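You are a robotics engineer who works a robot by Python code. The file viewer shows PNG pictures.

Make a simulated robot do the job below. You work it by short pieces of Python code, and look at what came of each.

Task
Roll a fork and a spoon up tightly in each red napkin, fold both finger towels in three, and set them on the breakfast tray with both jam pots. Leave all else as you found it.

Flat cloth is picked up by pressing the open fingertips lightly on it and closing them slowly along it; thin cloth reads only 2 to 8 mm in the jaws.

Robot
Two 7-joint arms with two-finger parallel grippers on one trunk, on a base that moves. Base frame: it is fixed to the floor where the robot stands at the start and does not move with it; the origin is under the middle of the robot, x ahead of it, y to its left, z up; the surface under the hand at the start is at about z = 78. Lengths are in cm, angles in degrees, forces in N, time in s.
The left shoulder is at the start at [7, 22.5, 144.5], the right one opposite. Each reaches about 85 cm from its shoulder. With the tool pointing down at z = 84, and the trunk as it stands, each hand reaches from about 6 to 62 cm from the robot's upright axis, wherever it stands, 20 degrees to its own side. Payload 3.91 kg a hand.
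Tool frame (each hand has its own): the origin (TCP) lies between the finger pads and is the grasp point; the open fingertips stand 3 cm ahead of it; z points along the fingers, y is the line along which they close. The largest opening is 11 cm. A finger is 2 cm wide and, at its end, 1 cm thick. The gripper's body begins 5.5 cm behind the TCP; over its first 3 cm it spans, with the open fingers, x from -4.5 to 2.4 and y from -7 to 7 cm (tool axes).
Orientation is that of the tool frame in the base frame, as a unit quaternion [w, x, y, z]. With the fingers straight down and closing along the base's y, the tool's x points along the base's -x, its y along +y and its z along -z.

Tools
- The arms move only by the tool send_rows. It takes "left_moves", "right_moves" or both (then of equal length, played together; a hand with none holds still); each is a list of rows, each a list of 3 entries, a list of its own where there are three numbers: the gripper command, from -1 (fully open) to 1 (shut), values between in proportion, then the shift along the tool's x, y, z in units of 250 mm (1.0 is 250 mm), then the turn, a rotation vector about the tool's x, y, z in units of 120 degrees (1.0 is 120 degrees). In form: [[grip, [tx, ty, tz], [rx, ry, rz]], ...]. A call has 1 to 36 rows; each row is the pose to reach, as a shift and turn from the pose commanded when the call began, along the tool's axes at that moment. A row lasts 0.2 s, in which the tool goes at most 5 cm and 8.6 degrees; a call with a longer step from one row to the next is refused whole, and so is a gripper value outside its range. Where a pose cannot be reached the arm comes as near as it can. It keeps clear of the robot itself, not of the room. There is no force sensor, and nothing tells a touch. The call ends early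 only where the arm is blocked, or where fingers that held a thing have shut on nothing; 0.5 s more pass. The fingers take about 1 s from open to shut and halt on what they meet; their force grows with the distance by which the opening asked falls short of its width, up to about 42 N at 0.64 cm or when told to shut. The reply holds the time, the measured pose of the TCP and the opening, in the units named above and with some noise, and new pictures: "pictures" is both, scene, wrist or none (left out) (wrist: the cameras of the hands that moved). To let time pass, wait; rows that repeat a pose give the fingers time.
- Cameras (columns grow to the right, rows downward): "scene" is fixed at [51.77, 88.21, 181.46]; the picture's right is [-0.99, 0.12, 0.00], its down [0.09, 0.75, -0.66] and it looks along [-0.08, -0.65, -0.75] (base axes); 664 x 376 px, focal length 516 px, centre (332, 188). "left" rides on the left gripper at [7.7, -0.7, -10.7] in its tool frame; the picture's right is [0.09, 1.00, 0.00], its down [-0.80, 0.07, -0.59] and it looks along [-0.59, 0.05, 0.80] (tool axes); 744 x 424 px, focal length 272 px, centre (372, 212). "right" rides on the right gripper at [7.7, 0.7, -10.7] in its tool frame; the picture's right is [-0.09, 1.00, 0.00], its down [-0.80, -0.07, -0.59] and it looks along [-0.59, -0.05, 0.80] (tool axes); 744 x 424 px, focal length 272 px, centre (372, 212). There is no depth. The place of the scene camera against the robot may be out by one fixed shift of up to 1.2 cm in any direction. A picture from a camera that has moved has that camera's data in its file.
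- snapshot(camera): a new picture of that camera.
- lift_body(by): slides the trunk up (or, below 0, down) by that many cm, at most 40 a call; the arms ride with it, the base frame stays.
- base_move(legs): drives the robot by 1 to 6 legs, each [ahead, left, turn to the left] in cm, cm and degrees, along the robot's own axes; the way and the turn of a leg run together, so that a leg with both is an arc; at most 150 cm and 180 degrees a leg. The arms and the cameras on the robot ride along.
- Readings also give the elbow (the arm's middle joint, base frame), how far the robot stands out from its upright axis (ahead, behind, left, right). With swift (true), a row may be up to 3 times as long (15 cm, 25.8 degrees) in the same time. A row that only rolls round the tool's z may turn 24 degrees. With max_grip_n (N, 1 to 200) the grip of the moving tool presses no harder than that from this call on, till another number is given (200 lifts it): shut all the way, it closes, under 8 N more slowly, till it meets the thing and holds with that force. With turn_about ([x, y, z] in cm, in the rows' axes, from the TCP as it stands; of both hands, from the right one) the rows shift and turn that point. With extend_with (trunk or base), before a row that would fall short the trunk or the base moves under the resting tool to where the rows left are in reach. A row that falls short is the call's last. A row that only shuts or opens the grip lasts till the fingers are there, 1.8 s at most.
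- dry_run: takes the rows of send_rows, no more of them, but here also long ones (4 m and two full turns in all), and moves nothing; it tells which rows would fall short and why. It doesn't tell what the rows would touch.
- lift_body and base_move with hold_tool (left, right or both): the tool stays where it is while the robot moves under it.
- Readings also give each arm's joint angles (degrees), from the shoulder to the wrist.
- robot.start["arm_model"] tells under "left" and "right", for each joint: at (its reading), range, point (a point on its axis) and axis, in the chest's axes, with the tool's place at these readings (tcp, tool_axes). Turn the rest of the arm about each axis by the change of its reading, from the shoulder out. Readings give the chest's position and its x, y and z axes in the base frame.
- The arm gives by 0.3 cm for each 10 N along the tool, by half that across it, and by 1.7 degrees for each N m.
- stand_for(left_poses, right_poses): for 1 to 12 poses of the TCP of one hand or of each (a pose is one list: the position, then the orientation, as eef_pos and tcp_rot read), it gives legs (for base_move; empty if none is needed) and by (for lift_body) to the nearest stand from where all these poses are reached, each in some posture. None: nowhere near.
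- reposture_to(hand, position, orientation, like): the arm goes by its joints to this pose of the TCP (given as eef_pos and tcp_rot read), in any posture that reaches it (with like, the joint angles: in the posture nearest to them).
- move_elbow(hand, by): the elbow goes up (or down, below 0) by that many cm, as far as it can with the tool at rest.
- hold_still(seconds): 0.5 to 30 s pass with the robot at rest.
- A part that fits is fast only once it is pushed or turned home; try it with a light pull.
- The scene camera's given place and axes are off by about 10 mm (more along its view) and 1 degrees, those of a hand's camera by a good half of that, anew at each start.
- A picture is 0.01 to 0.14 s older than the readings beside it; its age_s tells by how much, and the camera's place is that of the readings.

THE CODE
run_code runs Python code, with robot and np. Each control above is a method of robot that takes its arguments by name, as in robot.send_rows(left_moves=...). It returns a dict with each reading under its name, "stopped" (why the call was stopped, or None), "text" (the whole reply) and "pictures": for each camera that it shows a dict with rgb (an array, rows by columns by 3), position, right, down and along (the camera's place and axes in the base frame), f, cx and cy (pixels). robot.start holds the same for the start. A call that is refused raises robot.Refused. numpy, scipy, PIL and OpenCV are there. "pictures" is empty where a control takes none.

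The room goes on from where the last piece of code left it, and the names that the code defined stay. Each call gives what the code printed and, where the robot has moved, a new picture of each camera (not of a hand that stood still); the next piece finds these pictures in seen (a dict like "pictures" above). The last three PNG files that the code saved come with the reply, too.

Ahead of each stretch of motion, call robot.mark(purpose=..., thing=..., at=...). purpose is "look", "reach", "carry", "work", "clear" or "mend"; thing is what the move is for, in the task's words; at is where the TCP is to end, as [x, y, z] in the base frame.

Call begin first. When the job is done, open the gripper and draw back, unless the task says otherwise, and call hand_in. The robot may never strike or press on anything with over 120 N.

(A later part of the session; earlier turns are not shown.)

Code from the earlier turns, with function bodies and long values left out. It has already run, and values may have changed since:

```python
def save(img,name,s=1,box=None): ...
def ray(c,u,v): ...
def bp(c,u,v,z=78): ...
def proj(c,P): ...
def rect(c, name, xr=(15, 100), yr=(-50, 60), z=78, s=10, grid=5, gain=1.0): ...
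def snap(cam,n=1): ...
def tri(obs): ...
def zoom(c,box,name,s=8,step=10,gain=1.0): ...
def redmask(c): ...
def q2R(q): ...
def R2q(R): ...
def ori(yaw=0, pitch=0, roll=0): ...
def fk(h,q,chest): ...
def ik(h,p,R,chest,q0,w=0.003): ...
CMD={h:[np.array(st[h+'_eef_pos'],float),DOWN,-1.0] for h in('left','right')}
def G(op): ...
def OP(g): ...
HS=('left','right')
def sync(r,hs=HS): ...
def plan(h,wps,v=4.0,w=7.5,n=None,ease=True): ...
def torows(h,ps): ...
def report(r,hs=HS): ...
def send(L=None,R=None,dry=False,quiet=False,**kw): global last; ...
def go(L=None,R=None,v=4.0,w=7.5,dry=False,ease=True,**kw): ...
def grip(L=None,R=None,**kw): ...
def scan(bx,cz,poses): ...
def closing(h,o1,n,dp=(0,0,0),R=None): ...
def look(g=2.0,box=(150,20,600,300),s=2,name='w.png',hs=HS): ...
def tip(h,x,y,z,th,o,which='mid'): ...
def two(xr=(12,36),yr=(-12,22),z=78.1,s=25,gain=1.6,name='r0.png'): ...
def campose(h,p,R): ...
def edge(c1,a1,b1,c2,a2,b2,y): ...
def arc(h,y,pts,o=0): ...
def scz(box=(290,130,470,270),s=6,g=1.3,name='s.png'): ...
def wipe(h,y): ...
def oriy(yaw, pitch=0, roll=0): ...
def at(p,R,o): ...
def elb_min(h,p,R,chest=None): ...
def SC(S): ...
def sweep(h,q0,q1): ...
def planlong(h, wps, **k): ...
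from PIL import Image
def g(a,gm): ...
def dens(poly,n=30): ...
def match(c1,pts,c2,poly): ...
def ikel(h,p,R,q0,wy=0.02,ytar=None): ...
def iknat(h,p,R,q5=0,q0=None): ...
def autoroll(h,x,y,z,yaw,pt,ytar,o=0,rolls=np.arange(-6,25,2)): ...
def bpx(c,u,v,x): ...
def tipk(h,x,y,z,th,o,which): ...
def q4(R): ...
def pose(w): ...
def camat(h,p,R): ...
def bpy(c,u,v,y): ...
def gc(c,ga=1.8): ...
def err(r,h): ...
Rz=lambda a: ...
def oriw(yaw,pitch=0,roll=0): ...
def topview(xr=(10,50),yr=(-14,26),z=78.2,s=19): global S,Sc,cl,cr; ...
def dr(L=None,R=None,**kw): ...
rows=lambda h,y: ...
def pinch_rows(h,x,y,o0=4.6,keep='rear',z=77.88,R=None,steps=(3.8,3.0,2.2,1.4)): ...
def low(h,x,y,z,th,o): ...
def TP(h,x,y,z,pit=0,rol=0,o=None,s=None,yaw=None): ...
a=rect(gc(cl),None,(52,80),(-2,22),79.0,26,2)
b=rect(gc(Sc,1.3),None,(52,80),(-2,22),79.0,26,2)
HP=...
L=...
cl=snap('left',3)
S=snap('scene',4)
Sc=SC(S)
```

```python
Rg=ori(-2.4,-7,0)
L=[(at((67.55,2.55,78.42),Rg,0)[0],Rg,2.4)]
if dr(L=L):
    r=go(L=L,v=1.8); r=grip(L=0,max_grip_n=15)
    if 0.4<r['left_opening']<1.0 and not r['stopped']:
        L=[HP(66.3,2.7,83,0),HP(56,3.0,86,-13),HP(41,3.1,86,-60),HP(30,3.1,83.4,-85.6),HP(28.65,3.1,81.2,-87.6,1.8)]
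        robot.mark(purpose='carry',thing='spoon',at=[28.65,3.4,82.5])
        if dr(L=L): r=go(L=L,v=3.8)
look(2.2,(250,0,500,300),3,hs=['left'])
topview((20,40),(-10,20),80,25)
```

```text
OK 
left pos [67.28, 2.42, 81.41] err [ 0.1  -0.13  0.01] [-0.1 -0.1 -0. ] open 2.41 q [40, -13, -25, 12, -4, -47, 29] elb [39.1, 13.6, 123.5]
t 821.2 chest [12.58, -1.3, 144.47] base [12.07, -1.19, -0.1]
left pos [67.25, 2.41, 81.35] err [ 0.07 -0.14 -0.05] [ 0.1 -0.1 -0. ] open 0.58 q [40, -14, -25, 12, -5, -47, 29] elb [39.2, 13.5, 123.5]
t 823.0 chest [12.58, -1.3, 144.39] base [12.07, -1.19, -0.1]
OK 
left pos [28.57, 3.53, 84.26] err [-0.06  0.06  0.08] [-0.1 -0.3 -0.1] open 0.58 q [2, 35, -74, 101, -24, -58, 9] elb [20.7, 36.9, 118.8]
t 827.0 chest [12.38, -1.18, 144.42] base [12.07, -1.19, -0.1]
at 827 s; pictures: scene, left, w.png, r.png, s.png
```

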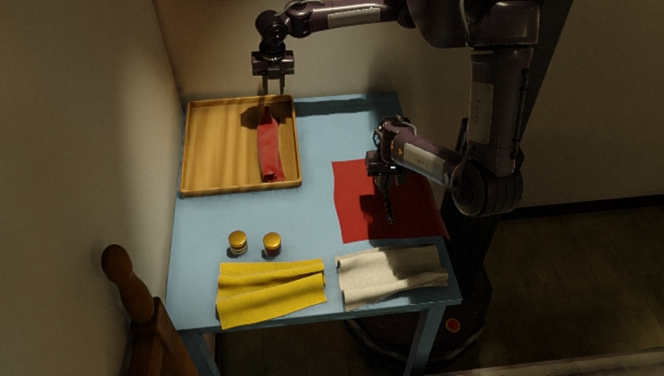

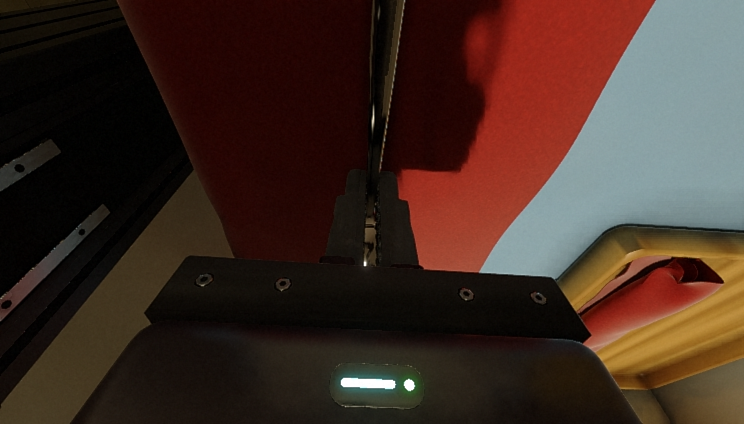

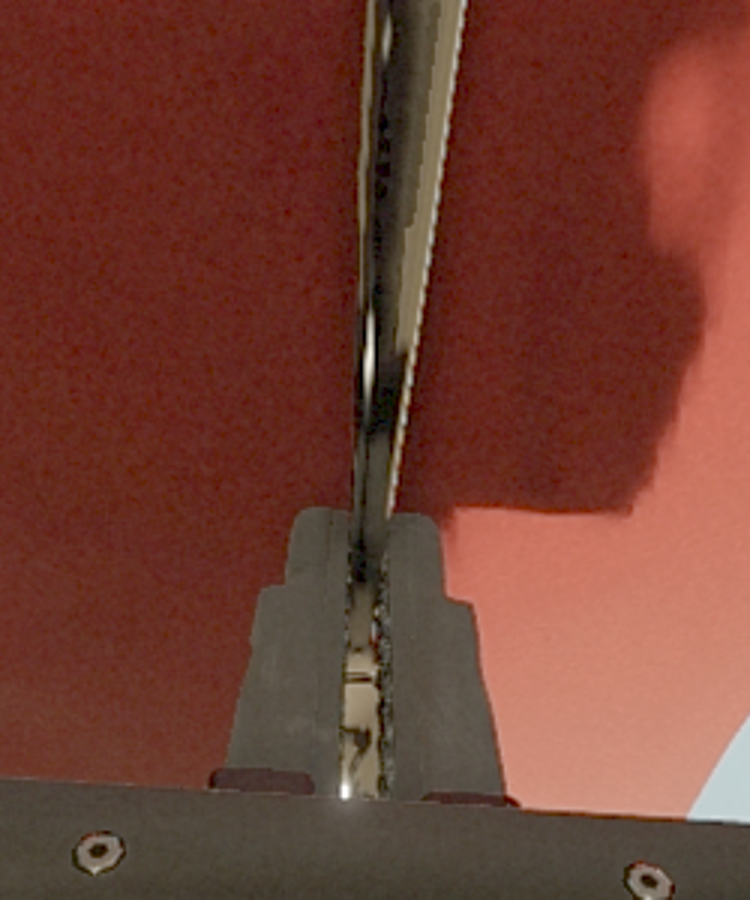

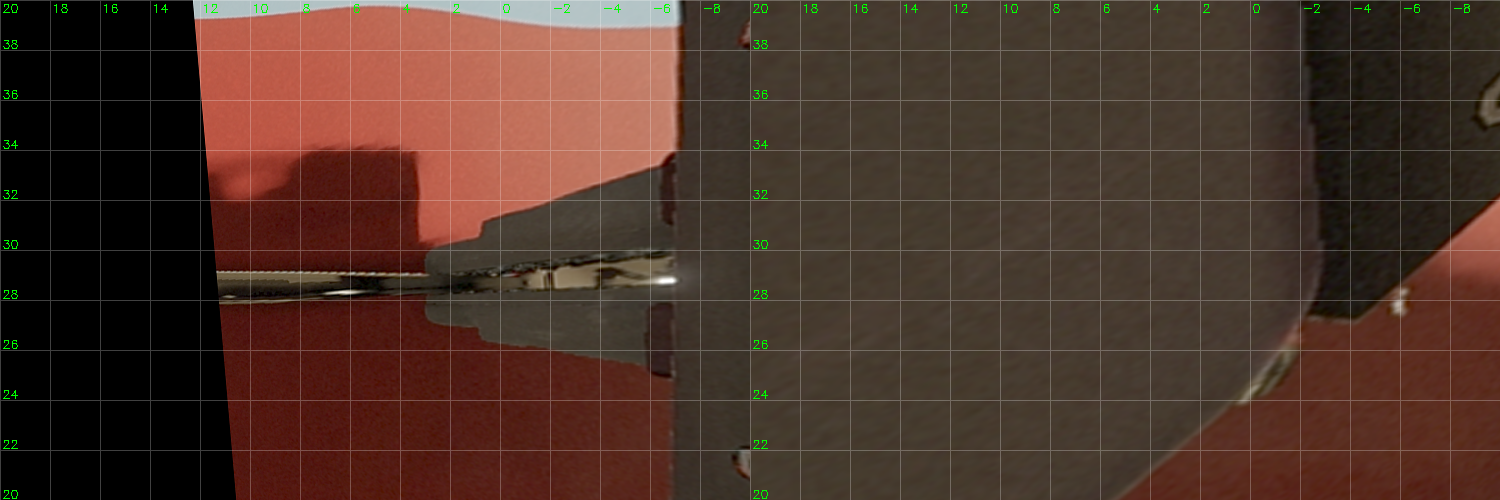

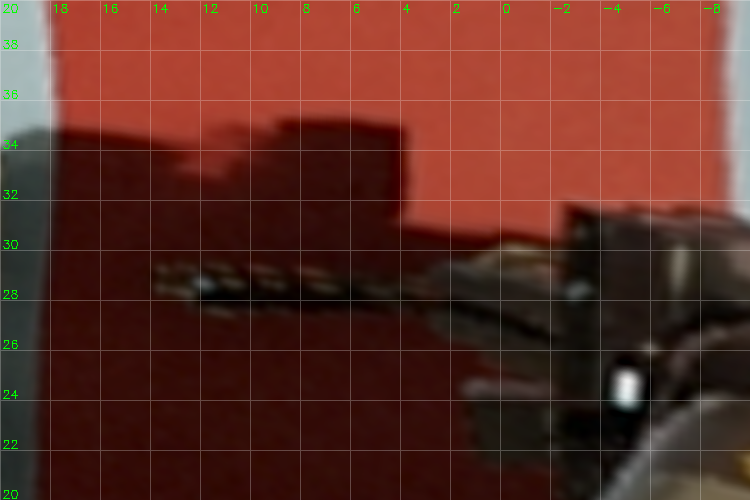

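```python
r=go(L=[HP(28.68,3.05,79.58,-87.6)],v=0.8,quiet=True)
r=grip(L=2.2,quiet=True)
robot.mark(purpose='reach',thing='red napkin',at=[37.5,14.6,89])
L=[TP('left',29,3.4,83,0,-6,2.2),TP('left',38,4.5,86.5,0,-2,4),TP('left',50.5,5.2,86.5,0,0,4.6)]
R=[TP('right',50.7,-17.9,86.5,0,0,4.6)]
if dr(L=L,R=R):
    r=go(L=L,R=R,v=4,quiet=True)
    r=robot.base_move(legs=[[-10.1,2.2,0],[-4.1,7.2,0.1]]); last=r; sync(r)
    print(r['stopped'],r['robot x, y, heading'],r['left_eef_pos'],r['right_eef_pos'])
topview((12,44),(-14,22),78.2,21)
```

```text
OK 
None [-2.32, 8.22, 0.2] [35.99, 14.86, 89.63] [36.28, -8.26, 89.59]
at 834 s; pictures: scene, right, left, r.png, s.png
```

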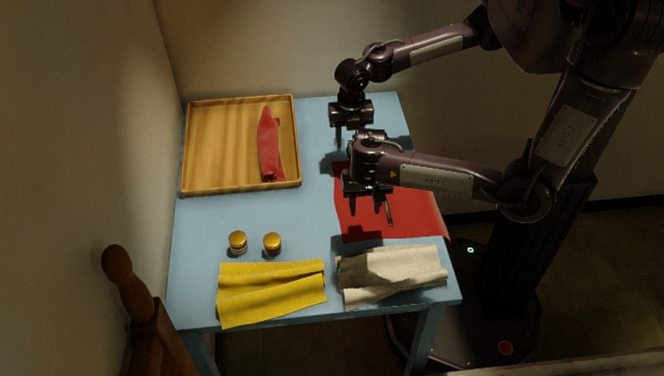

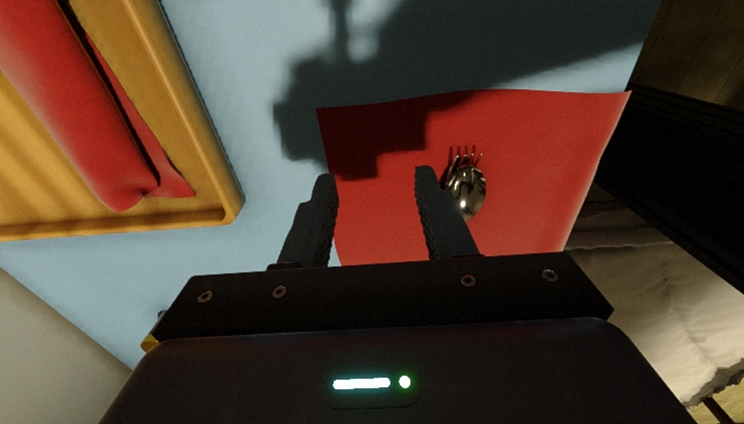

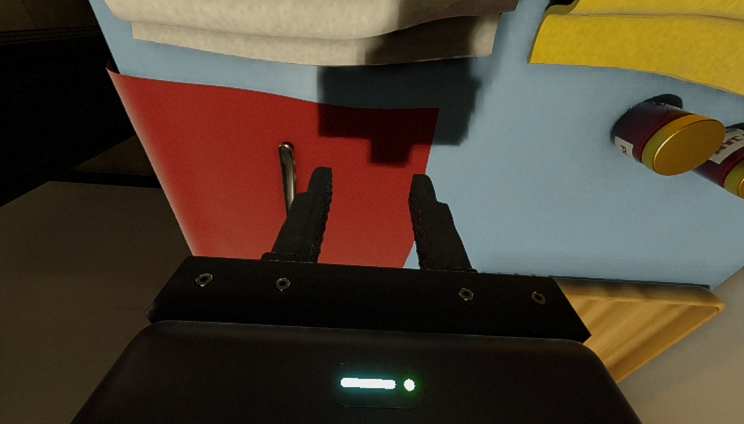

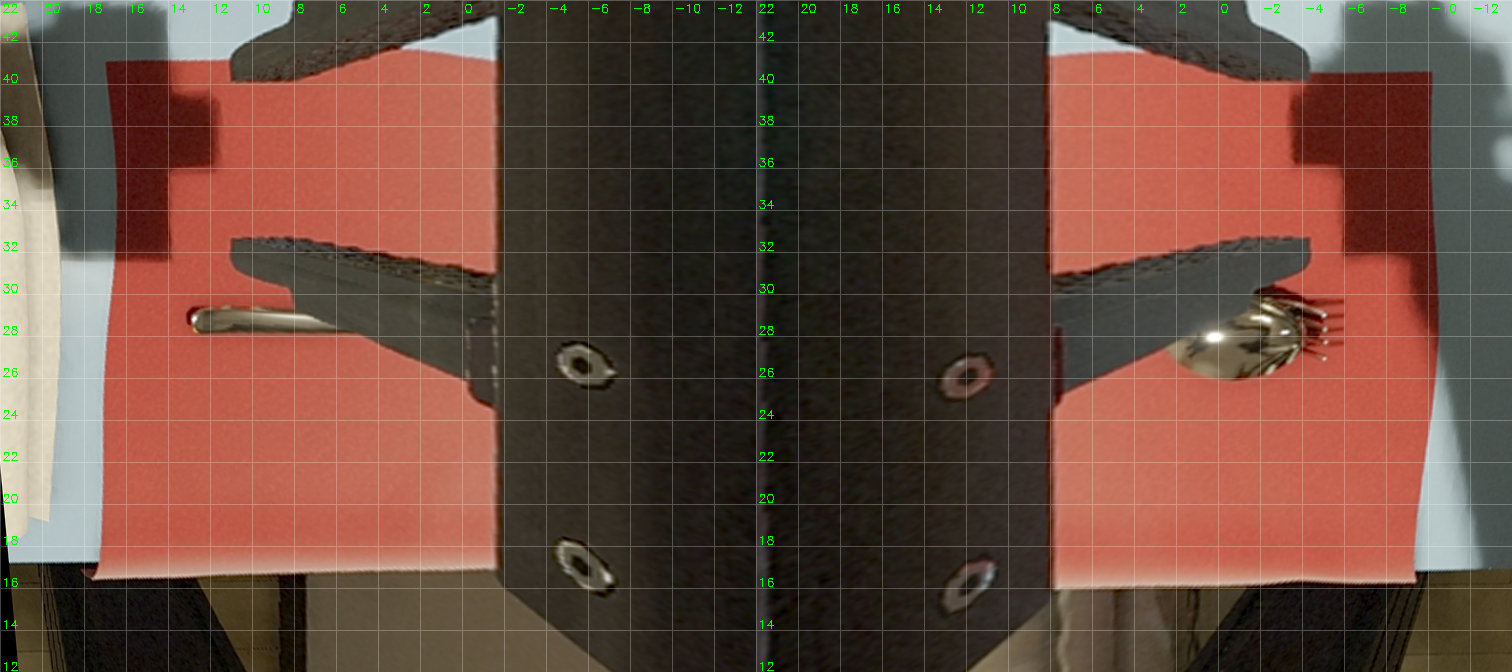

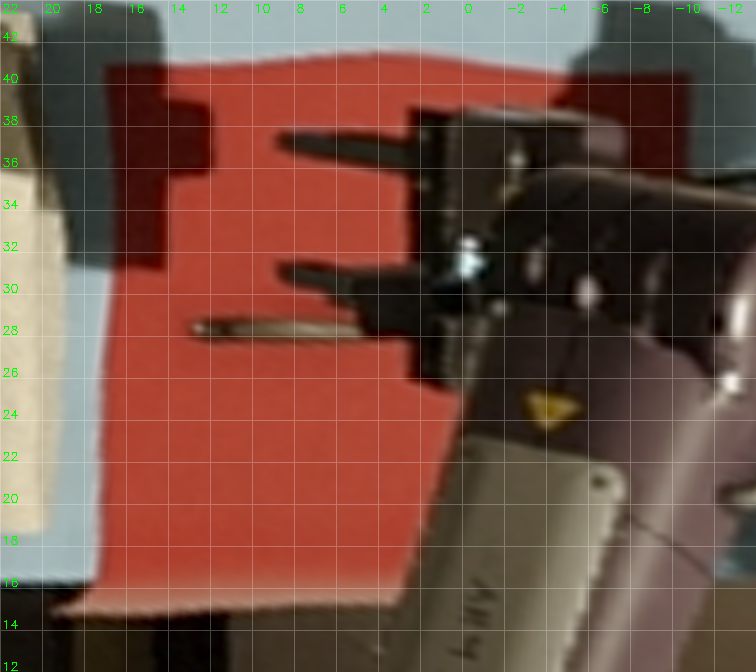

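```python
L=[tip('left',37.5,14.7,80.5,0,4.7),tip('left',37.5,14.7,77.88,0,4.7)+(1.6,)]
R=[tip('right',37.1,-8.2,80.5,0,4.7),tip('right',37.1,-8.2,77.88,0,4.7)+(1.6,)]
robot.mark(purpose='reach',thing='red napkin',at=[37.5,14.7,80.9])
r=go(L=L,R=R,v=3,quiet=True)
pl=pinch_rows('left',37.5,14.7,4.7); pr=pinch_rows('right',37.1,-8.2,4.7)
pl.append((pl[-1][0],pl[-1][1],1.0)); pr.append((pr[-1][0],pr[-1][1],1.0))
r=send(pl,pr,max_grip_n=15)
look(2.0,(150,20,600,300),2)
```

```text
left pos [36.03, 14.4, 81.13] err [ 0.18 -0.3   0.25] [ 0.  -0.3 -0. ] open 0.22 q [18, 14, -52, 64, -45, -57, -1] elb [15.2, 36.3, 116.8]
right pos [35.62, -8.32, 81.13] err [ 0.17 -0.12  0.25] [ 0.2 -0.3  0.2] open 0.22 q [-6, 7, -14, 77, -15, -69, -61] elb [3.8, -17.5, 114.6]
t 839.3 chest [-1.94, 8.2, 144.43] base [-2.29, 8.2, 0.1]
at 839 s; pictures: scene, right, left, w.png
```

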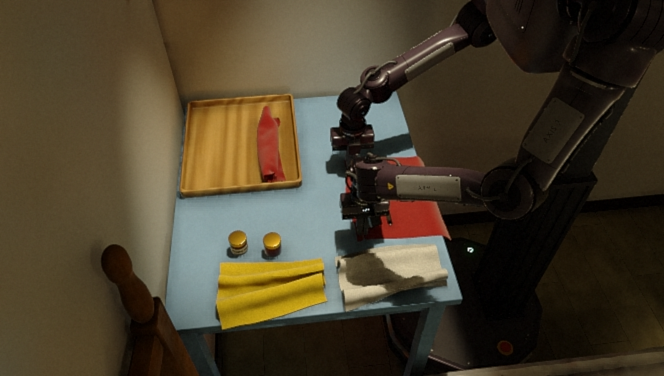

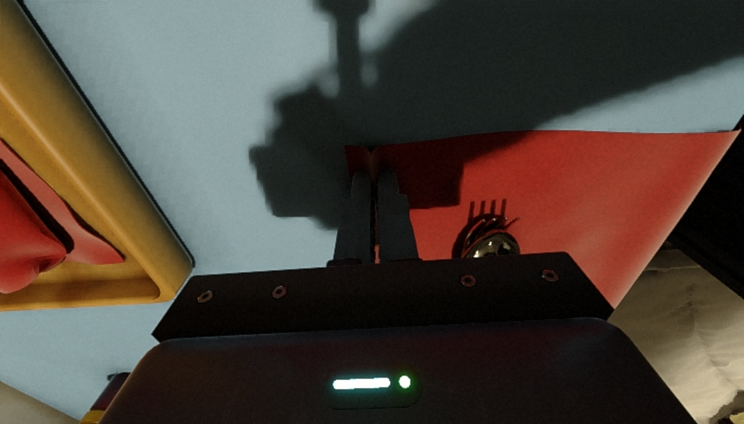

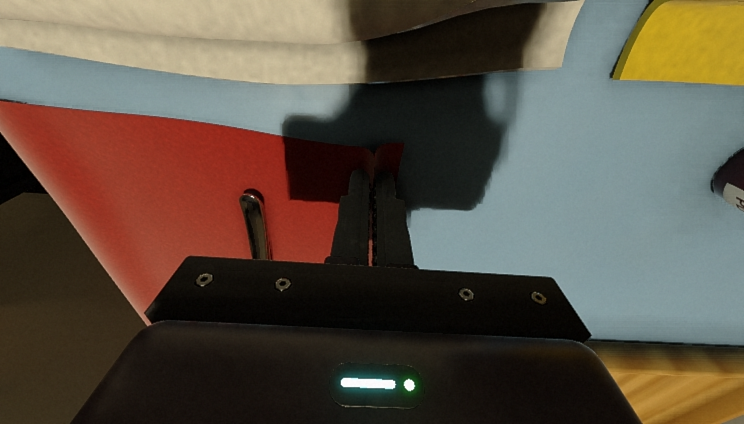

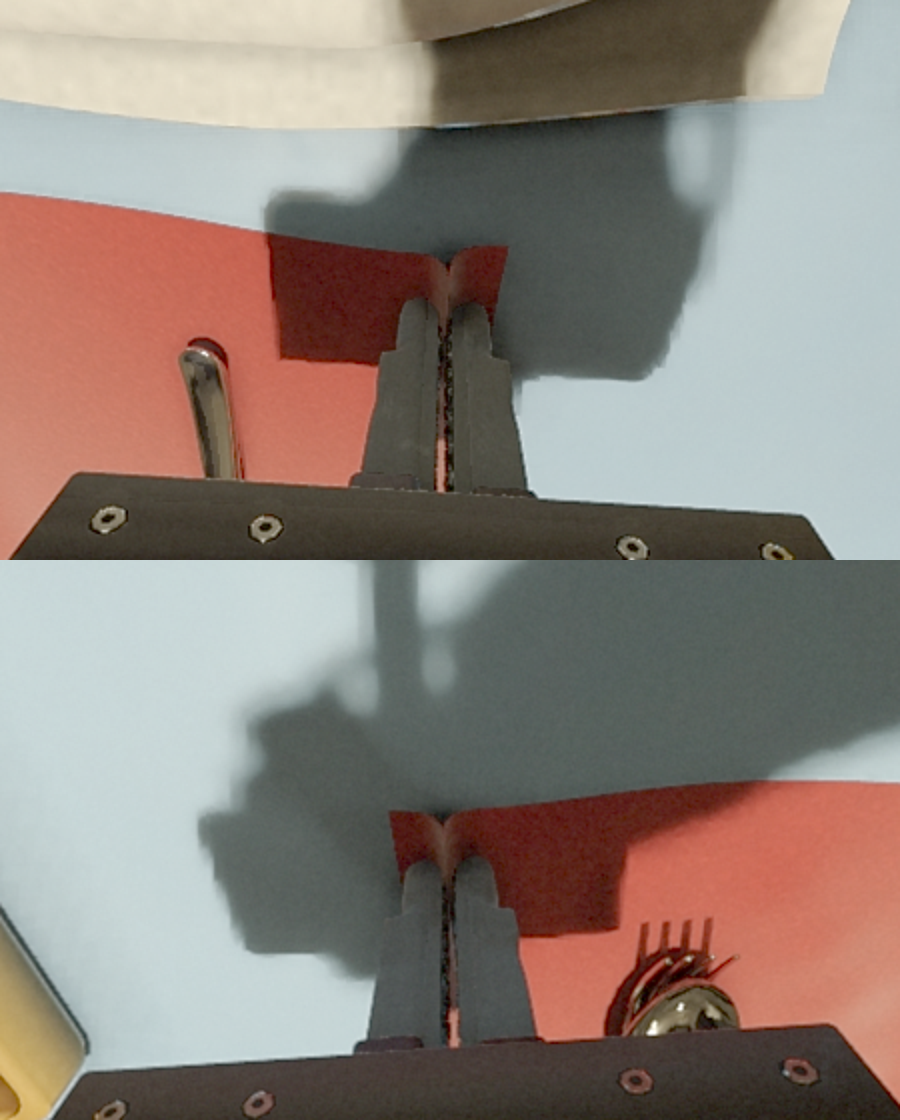

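```python
for h in HS: CMD[h][0]=CMD[h][0]+np.array([0.08,-0.16,0])
AL=[tip('left',35.2,14.55,79.6,-4,0),tip('left',33.0,14.6,81.6,-16,0),tip('left',30.2,14.7,81.8,-29,0),tip('left',28.5,14.8,81.2,-34,0),tip('left',27.0,14.8,80.0,-38,0)]
AR=[tip('right',34.9,-8.3,79.6,-4,0),tip('right',33.0,-8.25,81.7,-16,0),tip('right',30.4,-8.15,82.1,-28,0),tip('right',28.7,-8.05,81.6,-31,0),tip('right',27.2,-8.05,80.4,-32,0)]
robot.mark(purpose='work',thing='red napkin',at=[25.2,14.8,82.4])
if dr(L=AL,R=AR): r=go(L=AL,R=AR,v=1.7)
print(r['right_elbow'])
look(2.2,(200,60,520,300),2.6)
c=scz((330,130,480,260),6,1.5)
```

```text
OK 
left pos [25.11, 14.8, 82.39] err [-0.04  0.    0.03] [-0.1  0.1 -0. ] open 0.22 q [30, 23, -125, 84, 46, -62, -9] elb [17.7, 40.8, 119.2]
right pos [25.6, -8.02, 82.88] err [-0.01  0.03 -0.06] [ 0.2 -0.  -0.1] open 0.22 q [-29, 26, -39, 96, 26, -31, -63] elb [-7.0, -26.3, 119.5]
t 841.7 chest [-2.02, 8.2, 144.37] base [-2.29, 8.2, 0.1]
[-7.0, -26.3, 119.5]
at 842 s; pictures: scene, right, left, w.png, s.png
```

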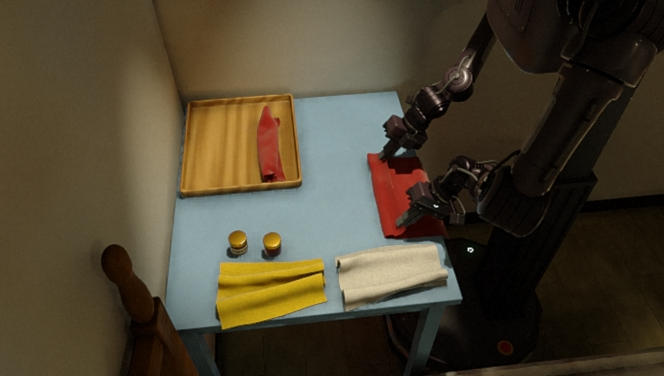

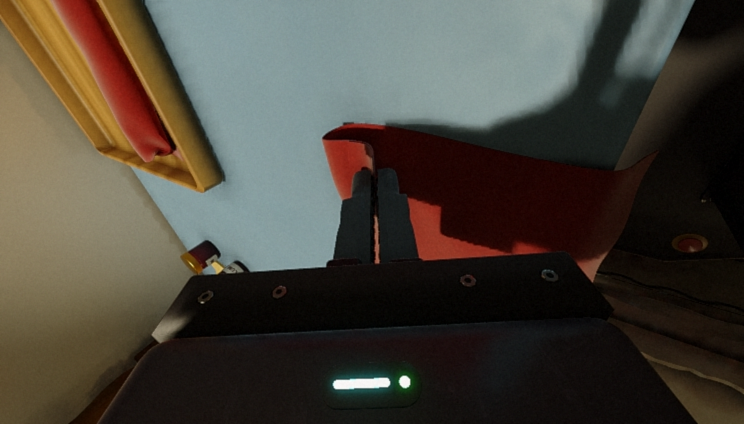

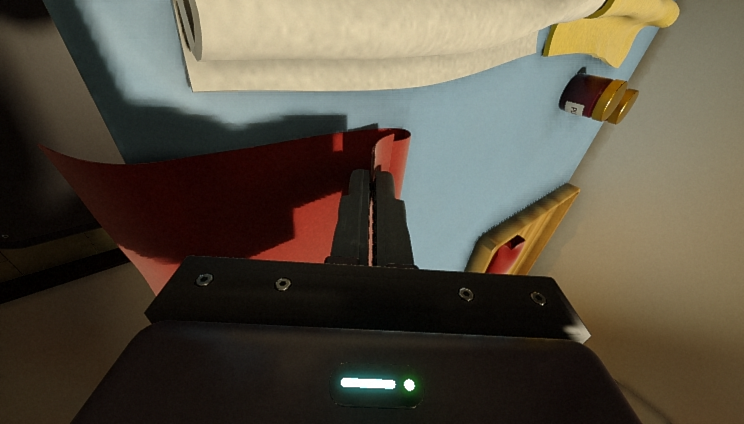

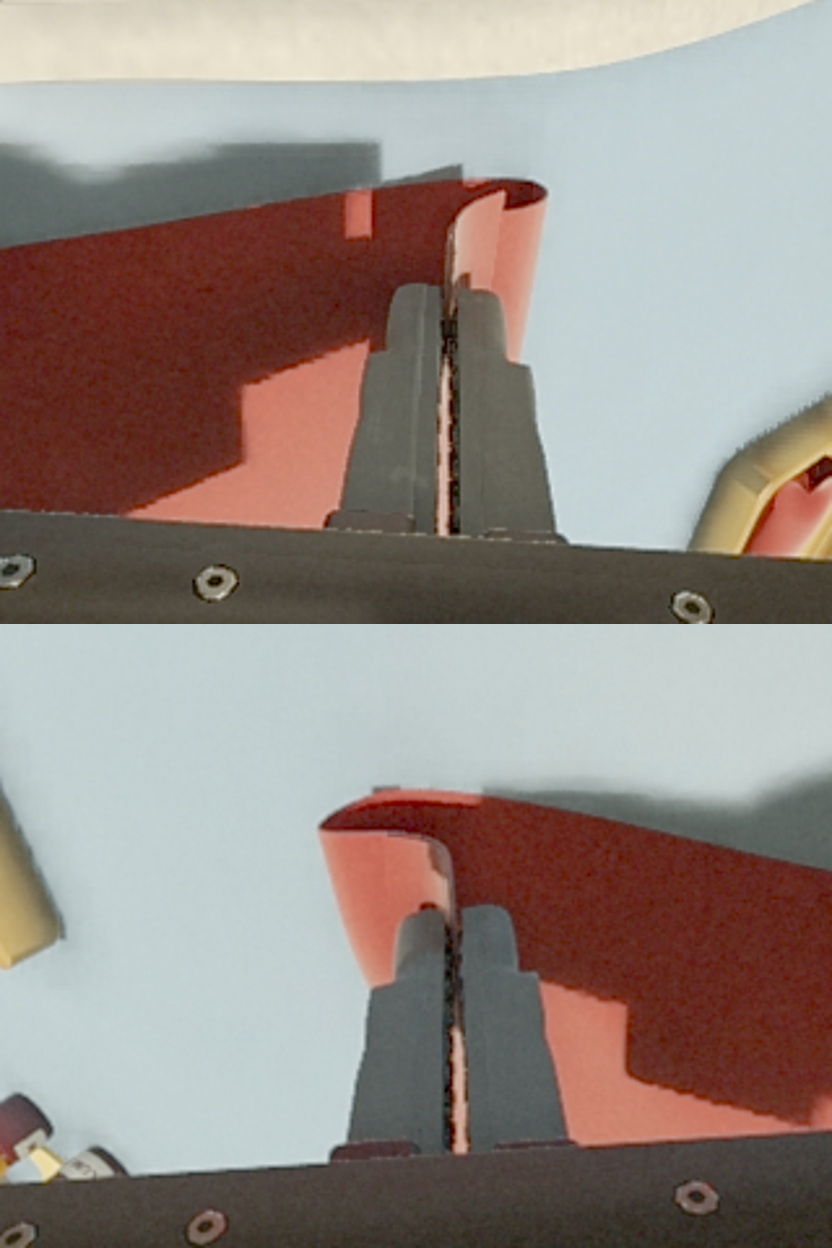

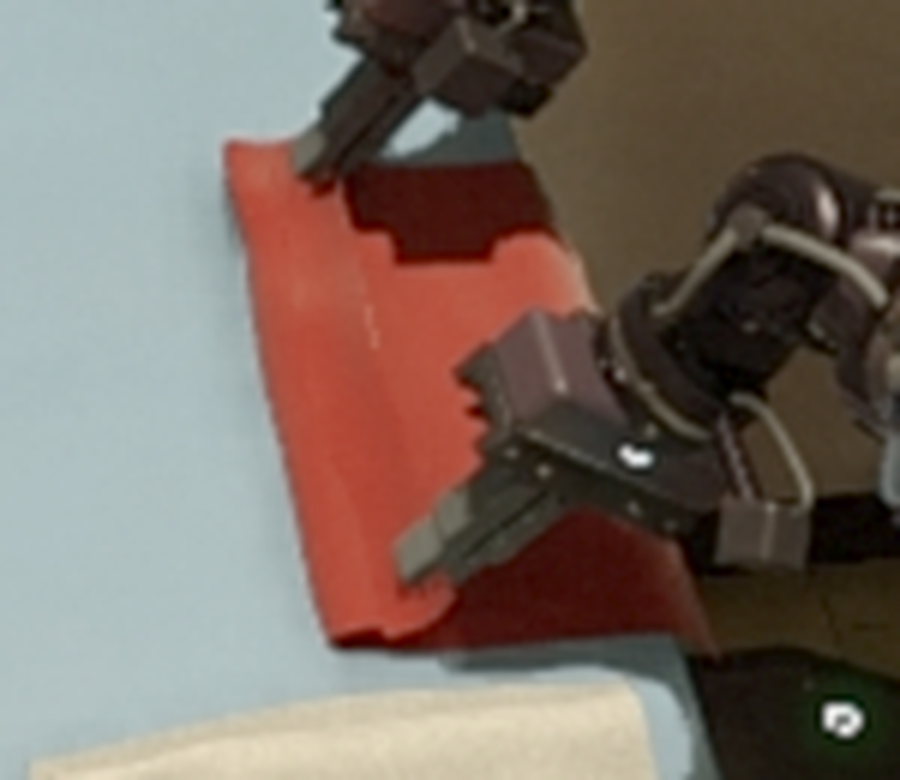

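```python
cr=snap('right',2); cl=snap('left',2); S=snap('scene',3); Sc=SC(S)
print('L fold',tri([(cl,410,133),(Sc,330+328/6,130+640/6)]))
print('R fold',tri([(cr,323,138),(Sc,330+225/6,130+146/6)]))
for z in (79,79.7,80.3):
    print(z,[bp(Sc,330+u/6,130+v/6,z).round(1)[:2].tolist() for u,v in [(243,230),(255,320),(275,420),(300,530),(345,210),(378,340),(420,460)]])
print('corner L',tri([(cl,38,144),(Sc,330+720/6,130+660/6)]))
```

```text
L fold (array([30.66435899, 16.57598158, 78.85922468]), [array([0.1, 0.4]), array([0.1, 0.1])])
R fold (array([ 30.50200079, -10.13825646,  80.53569518]), [array([-2.6, -1.4]), array([0.5, 0.4])])
79 [[30.3, -6.4], [30.7, -0.9], [30.8, 4.9], [30.8, 10.9], [25.5, -7.1], [25.5, 0.9], [25.1, 7.8]]
79.7 [[30.5, -5.7], [30.9, -0.3], [31.0, 5.5], [31.0, 11.5], [25.7, -6.4], [25.7, 1.5], [25.3, 8.4]]
80.3 [[30.6, -5.2], [31.0, 0.2], [31.1, 6.0], [31.1, 11.9], [25.8, -5.9], [25.9, 2.0], [25.4, 8.8]]
corner L (array([14.68782655, 18.2306726 , 77.24643311]), [array([-8.9, -0.7]), array([-0.7, -0.1])])
at 842 s; pictures: none, as the robot has not moved
```

```python
r=go(L=[tip('left',25.9,14.8,79.8,-38,0)],R=[tip('right',26.6,-8.05,80.1,-32,0)],v=0.8,quiet=True)
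r=grip(L=1.8,R=1.8,quiet=True)
robot.mark(purpose='reach',thing='red napkin',at=[12,14.5,80])
L=[tip('left',23.5,14.8,82.7,-38,1.8),tip('left',18.5,14.6,83.6,-39,4),tip('left',13,14.5,80,-41,5,'rear')]
R=[tip('right',24.5,-8,83.1,-33,1.8),tip('right',18.5,-7,83.6,-35,4),tip('right',13,-6.3,80,-39,5,'rear')]
print([round(elb_min('right',w[0],w[1]),1) for w in R])
if dr(L=L,R=R): r=go(L=L,R=R,v=2.5)
print(r['right_elbow'],r['left_joint angles'])
topview((10,42),(-14,22),78.0,22)
look(2.2,(200,20,600,300),2.2)
```

```text
[np.float64(-35.0), np.float64(-34.7), np.float64(-32.9)]
left hand would fall short: row 5 (row 5: the arm would meet the robot's body; short by 0.4 cm and 0.0 degrees; another posture of the arm reaches the last pose; with extend_with the robot looks for a place from which the rows are in reach) || 
[-7.2, -26.4, 119.6] [29.0, 22.0, -126.4, 83.7, 48.2, -62.5, -9.0]
at 846 s; pictures: scene, right, left, r.png, s.png, w.png
```

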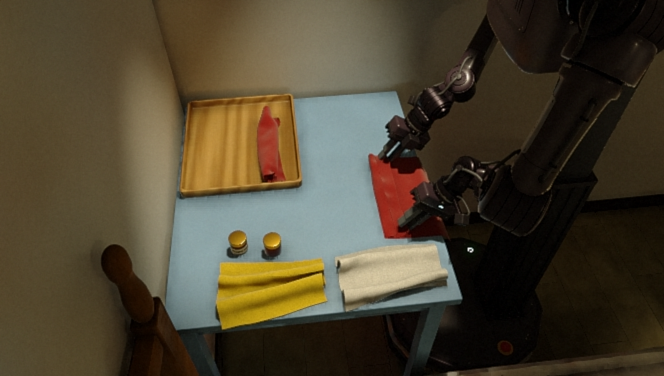

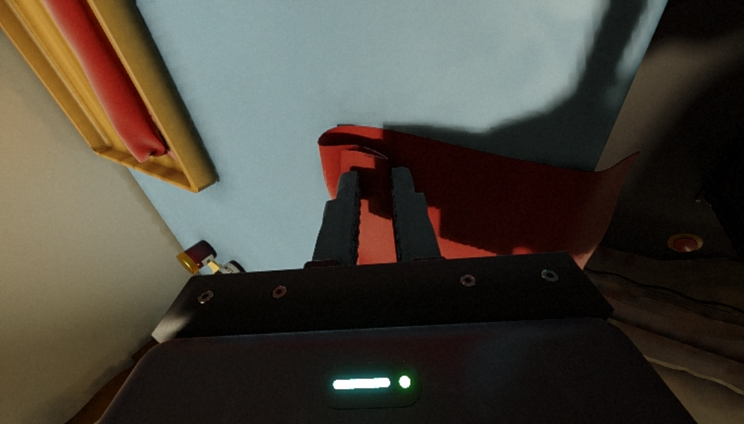

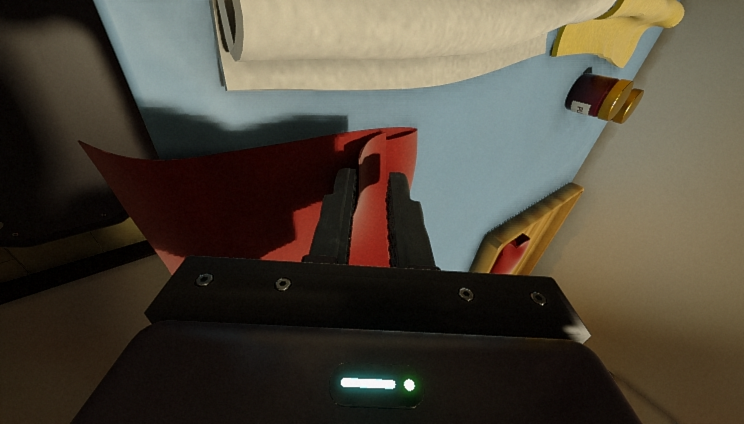

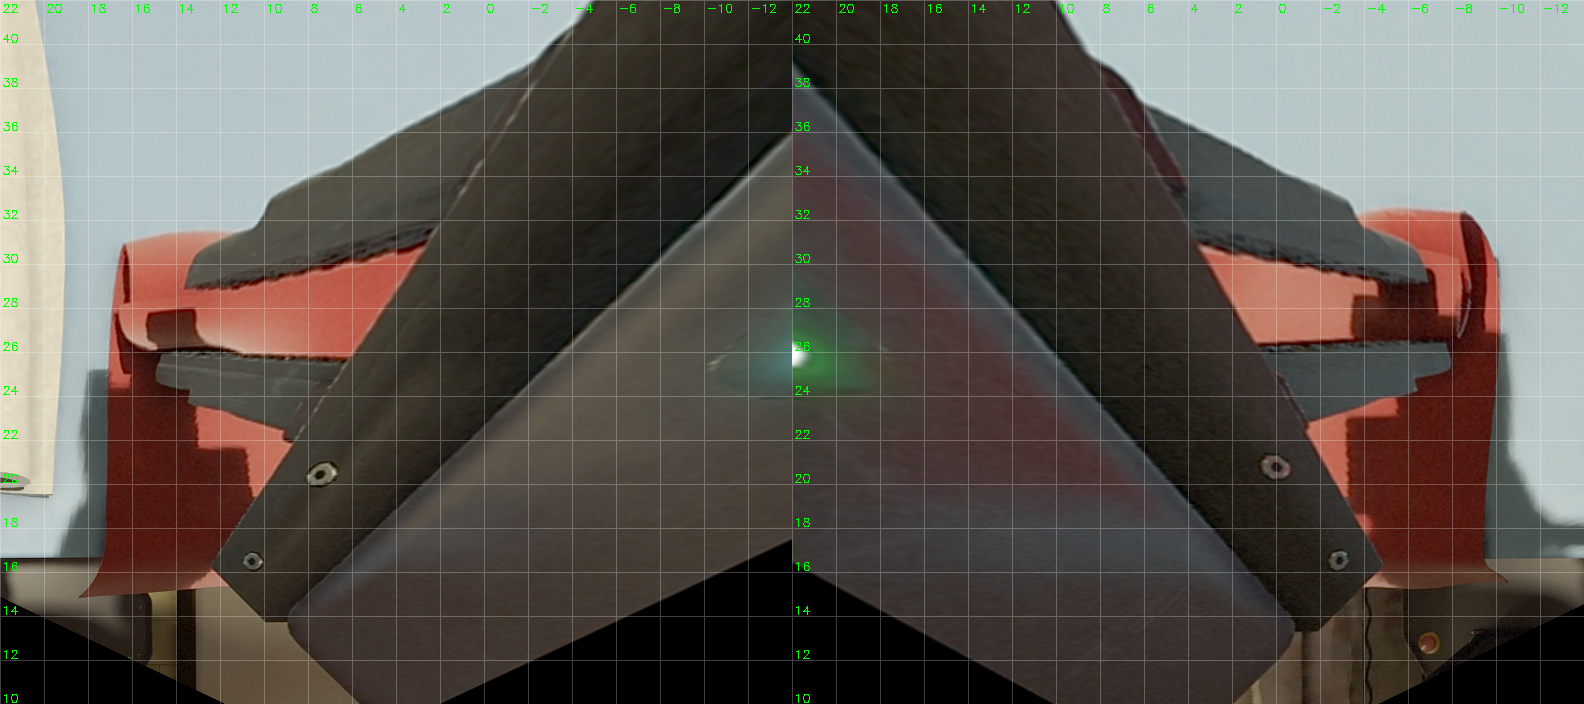

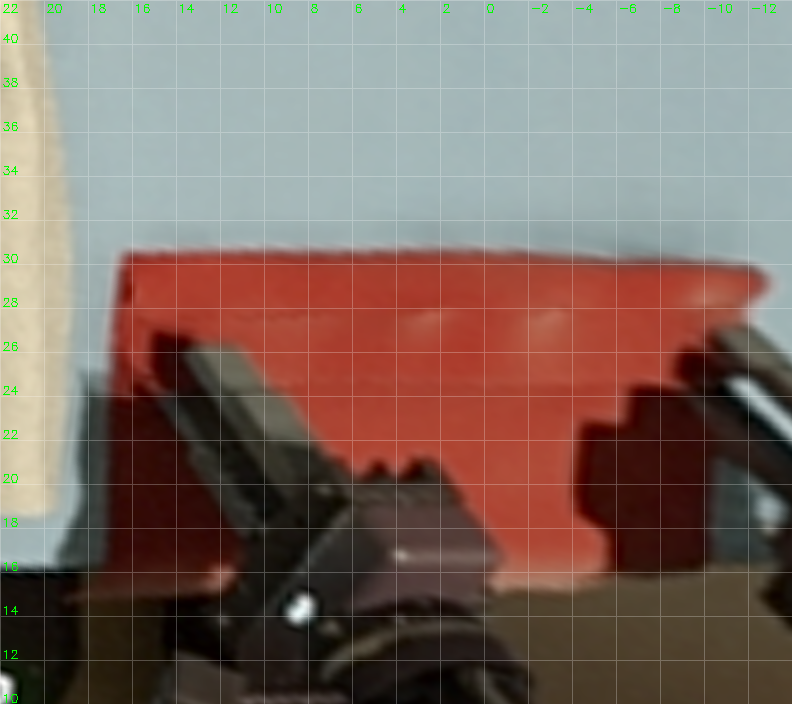

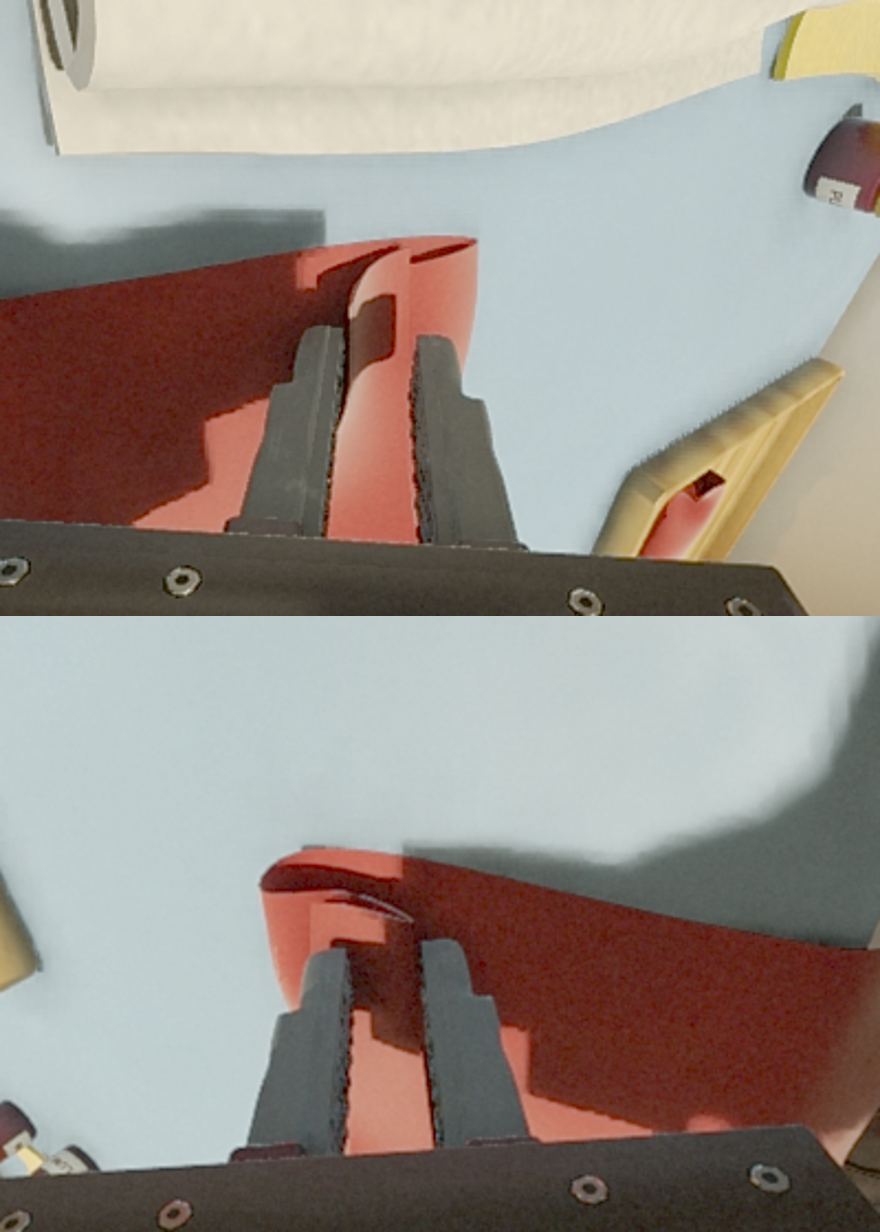

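```python
r=robot.move_elbow(hand='left',by=-3.0); last=r
print(r['left_joint angles'],r['left_elbow'],err(r,'left'))
if dr(L=L,R=R): r=go(L=L,R=R,v=2.5)
print(r['right_elbow'],r['left_joint angles'])
topview((10,42),(-14,22),78.0,22)
look(2.2,(200,20,600,300),2.2)
```

```text
[4.9, 25.3, -94.2, 82.5, 53.8, -45.2, -39.7] [6.9, 41.7, 116.5] [-0.06301557  0.01        0.00596774]
OK 
time: 853.9
left_eef_pos: [13.77, 14.52, 84.75]
left_tcp_rot: [0.243, 0.665, 0.662, 0.246]
left_opening: 5.08
left_joint angles: [-7.5, 23.5, -98.0, 84.3, 73.9, -36.5, -53.1]
left_elbow: [0.7, 40.9, 116.4]
left hand out of reach, approached as far as the arm can: row 7 (row 7: the arm would meet the robot's body; short by 1.3 cm and 1.0 degrees)
right_eef_pos: [12.99, -6.28, 83.79]
right_tcp_rot: [-0.239, 0.666, -0.666, 0.237]
right_opening: 5.11
right_joint angles: [-42.1, 25.8, -48.0, 94.2, 44.6, -10.7, -66.8]
right_elbow: [-12.7, -26.0, 123.0]
left joints allow a turn about the tool's z of: [0.0, -40.0]
right joints allow a turn about the tool's z of: [190.0, -120.0]
trunk travel left (down, up): [-93.9, 0.1]
robot x, y, heading: [-2.29, 8.2, 0.1]
stands out: [26.0, 26.0, 40.0, 42.0]
chest position: [-2.22, 8.17, 144.44]
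chest axes: [[1.0, 0.0025, 0.0001], [-0.0025, 1.0, 0.0003], [-0.0001, -0.0003, 1.0]]
left pos [13.77, 14.52, 84.75] err [0.85 0.02 0.85] [ 0.3  0.5 -0.1] open 5.08 q [-8, 24, -98, 84, 74, -36, -53] elb [0.7, 40.9, 116.4]
right pos [12.99, -6.28, 83.79] err [-0.06  0.02 -0.11] [ 0.2 -0.3  0.1] open 5.11 q [-42, 26, -48, 94, 45, -11, -67] elb [-12.7, -26.0, 123.0]
t 853.9 chest [-2.22, 8.17, 144.44] base [-2.29, 8.2, 0.1]
[-12.7, -26.0, 123.0] [-7.5, 23.5, -98.0, 84.3, 73.9, -36.5, -53.1]
at 854 s; pictures: scene, right, left, r.png, s.png, w.png
```

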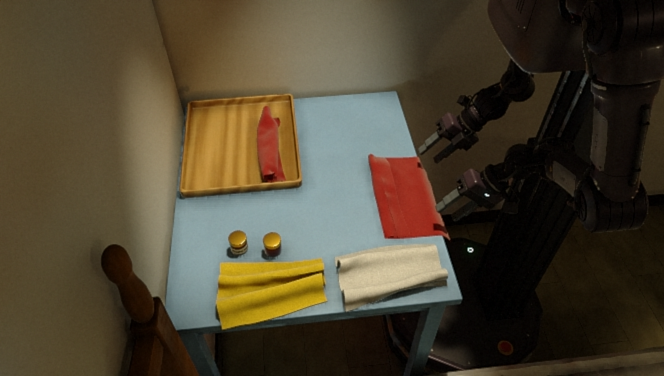

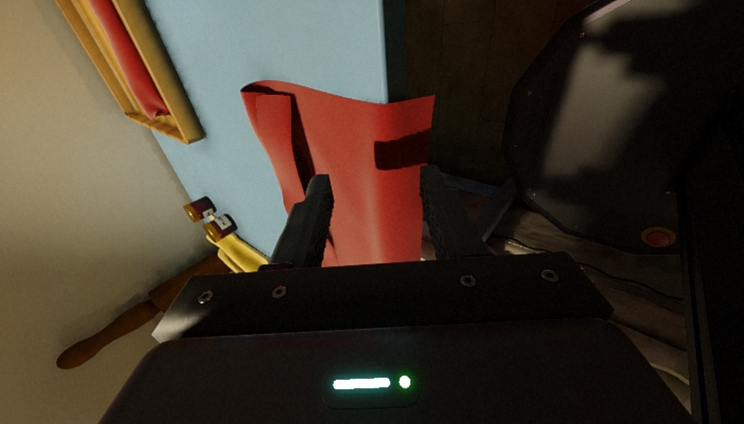

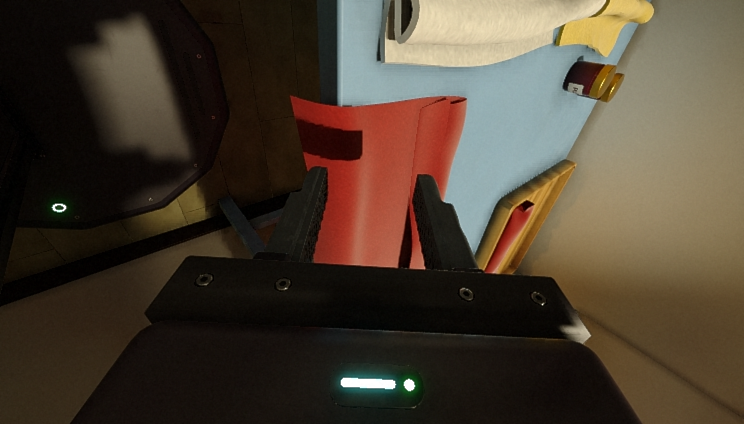

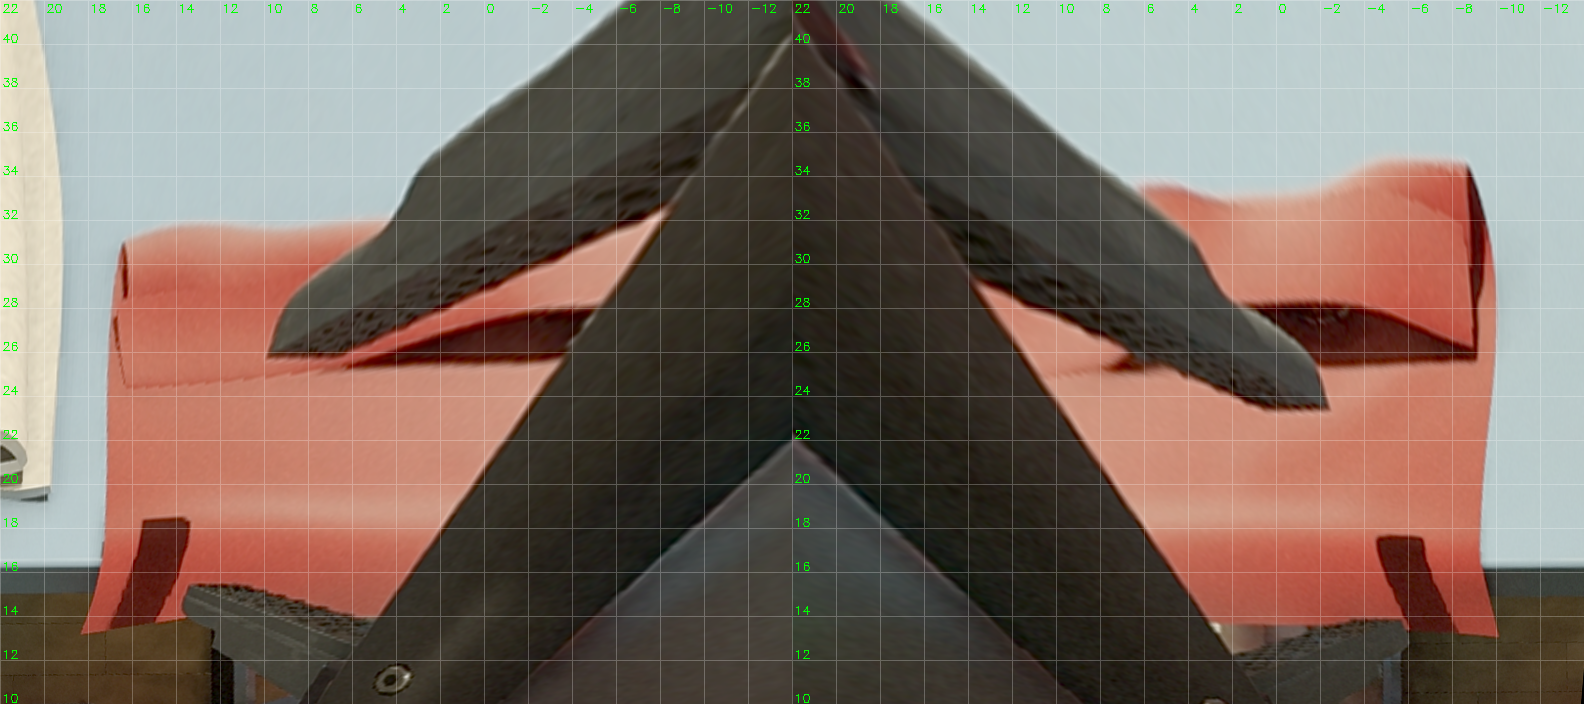

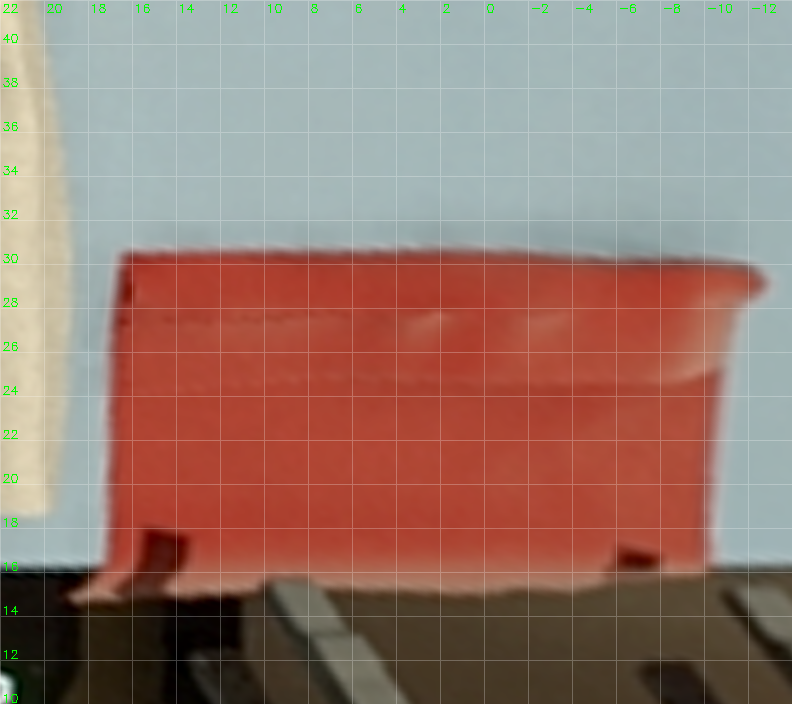

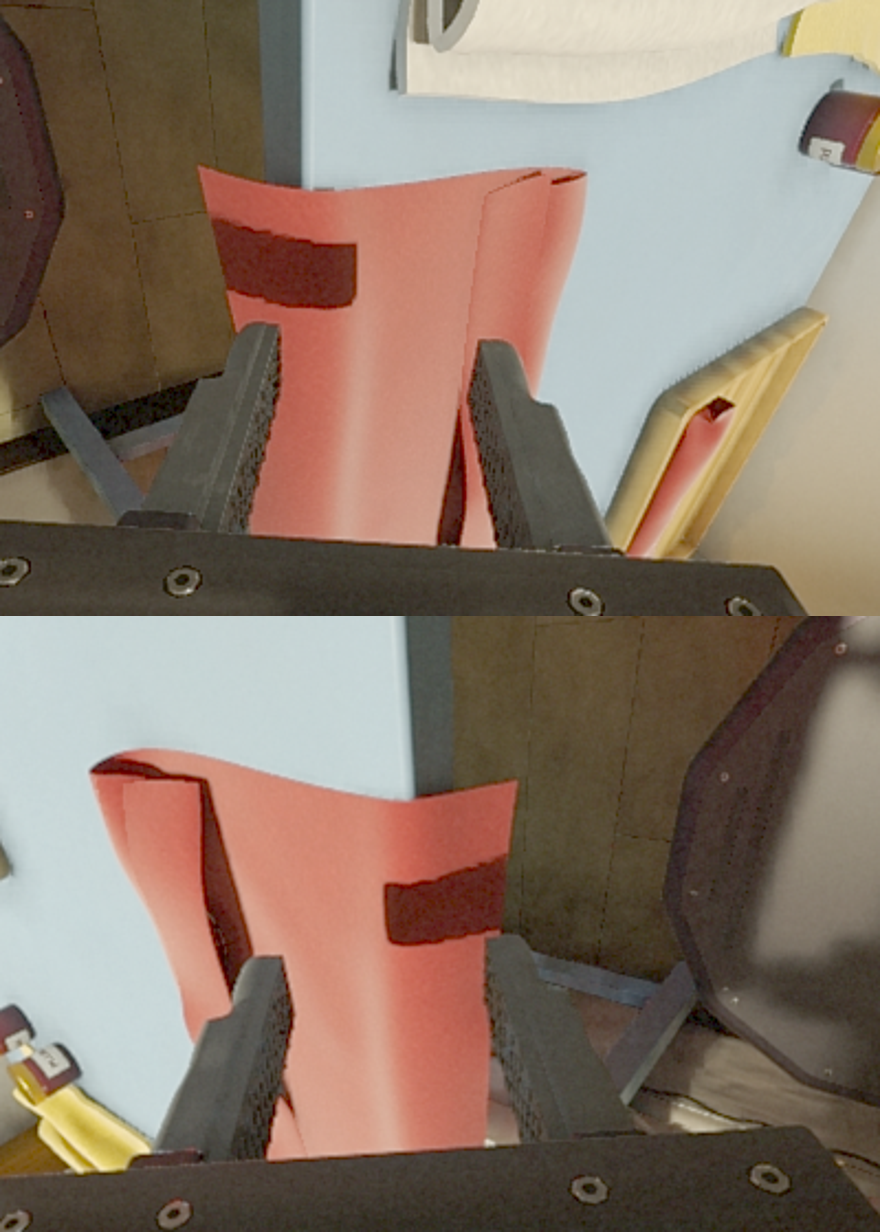

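```python
sync(r,['left'])
L=[tip('left',13.0,16.0,79.5,-41,5,'rear'),tip('left',12.4,16.1,77.5,-43,5,'rear'),tip('left',12.9,16.1,75.15,-45,5,'rear')]
R=[tip('right',12.3,-6.4,78.5,-41,5.6,'rear'),tip('right',12.2,-6.5,76.5,-43,6,'rear'),tip('right',12.8,-6.5,74.45,-45,6,'rear')]
if dr(L=L,R=R): r=go(L=L,R=R,v=1.8)
print(r['right_elbow'],r['left_joint angles'])
look(2.2,(200,20,600,300),2.2)
c=scz((330,130,480,260),6,1.5)
```

```text
left hand would fall short: row 1, 2, 3 (row 1: the arm would meet the robot's body; short by 1.9 cm and 1.0 degrees; another posture of the arm reaches the last pose; with extend_with the robot looks for a place from which the rows are in reach) || 
[-12.7, -26.0, 123.0] [-7.5, 23.5, -98.0, 84.3, 73.9, -36.5, -53.1]
at 854 s; pictures: scene, w.png, s.png
```

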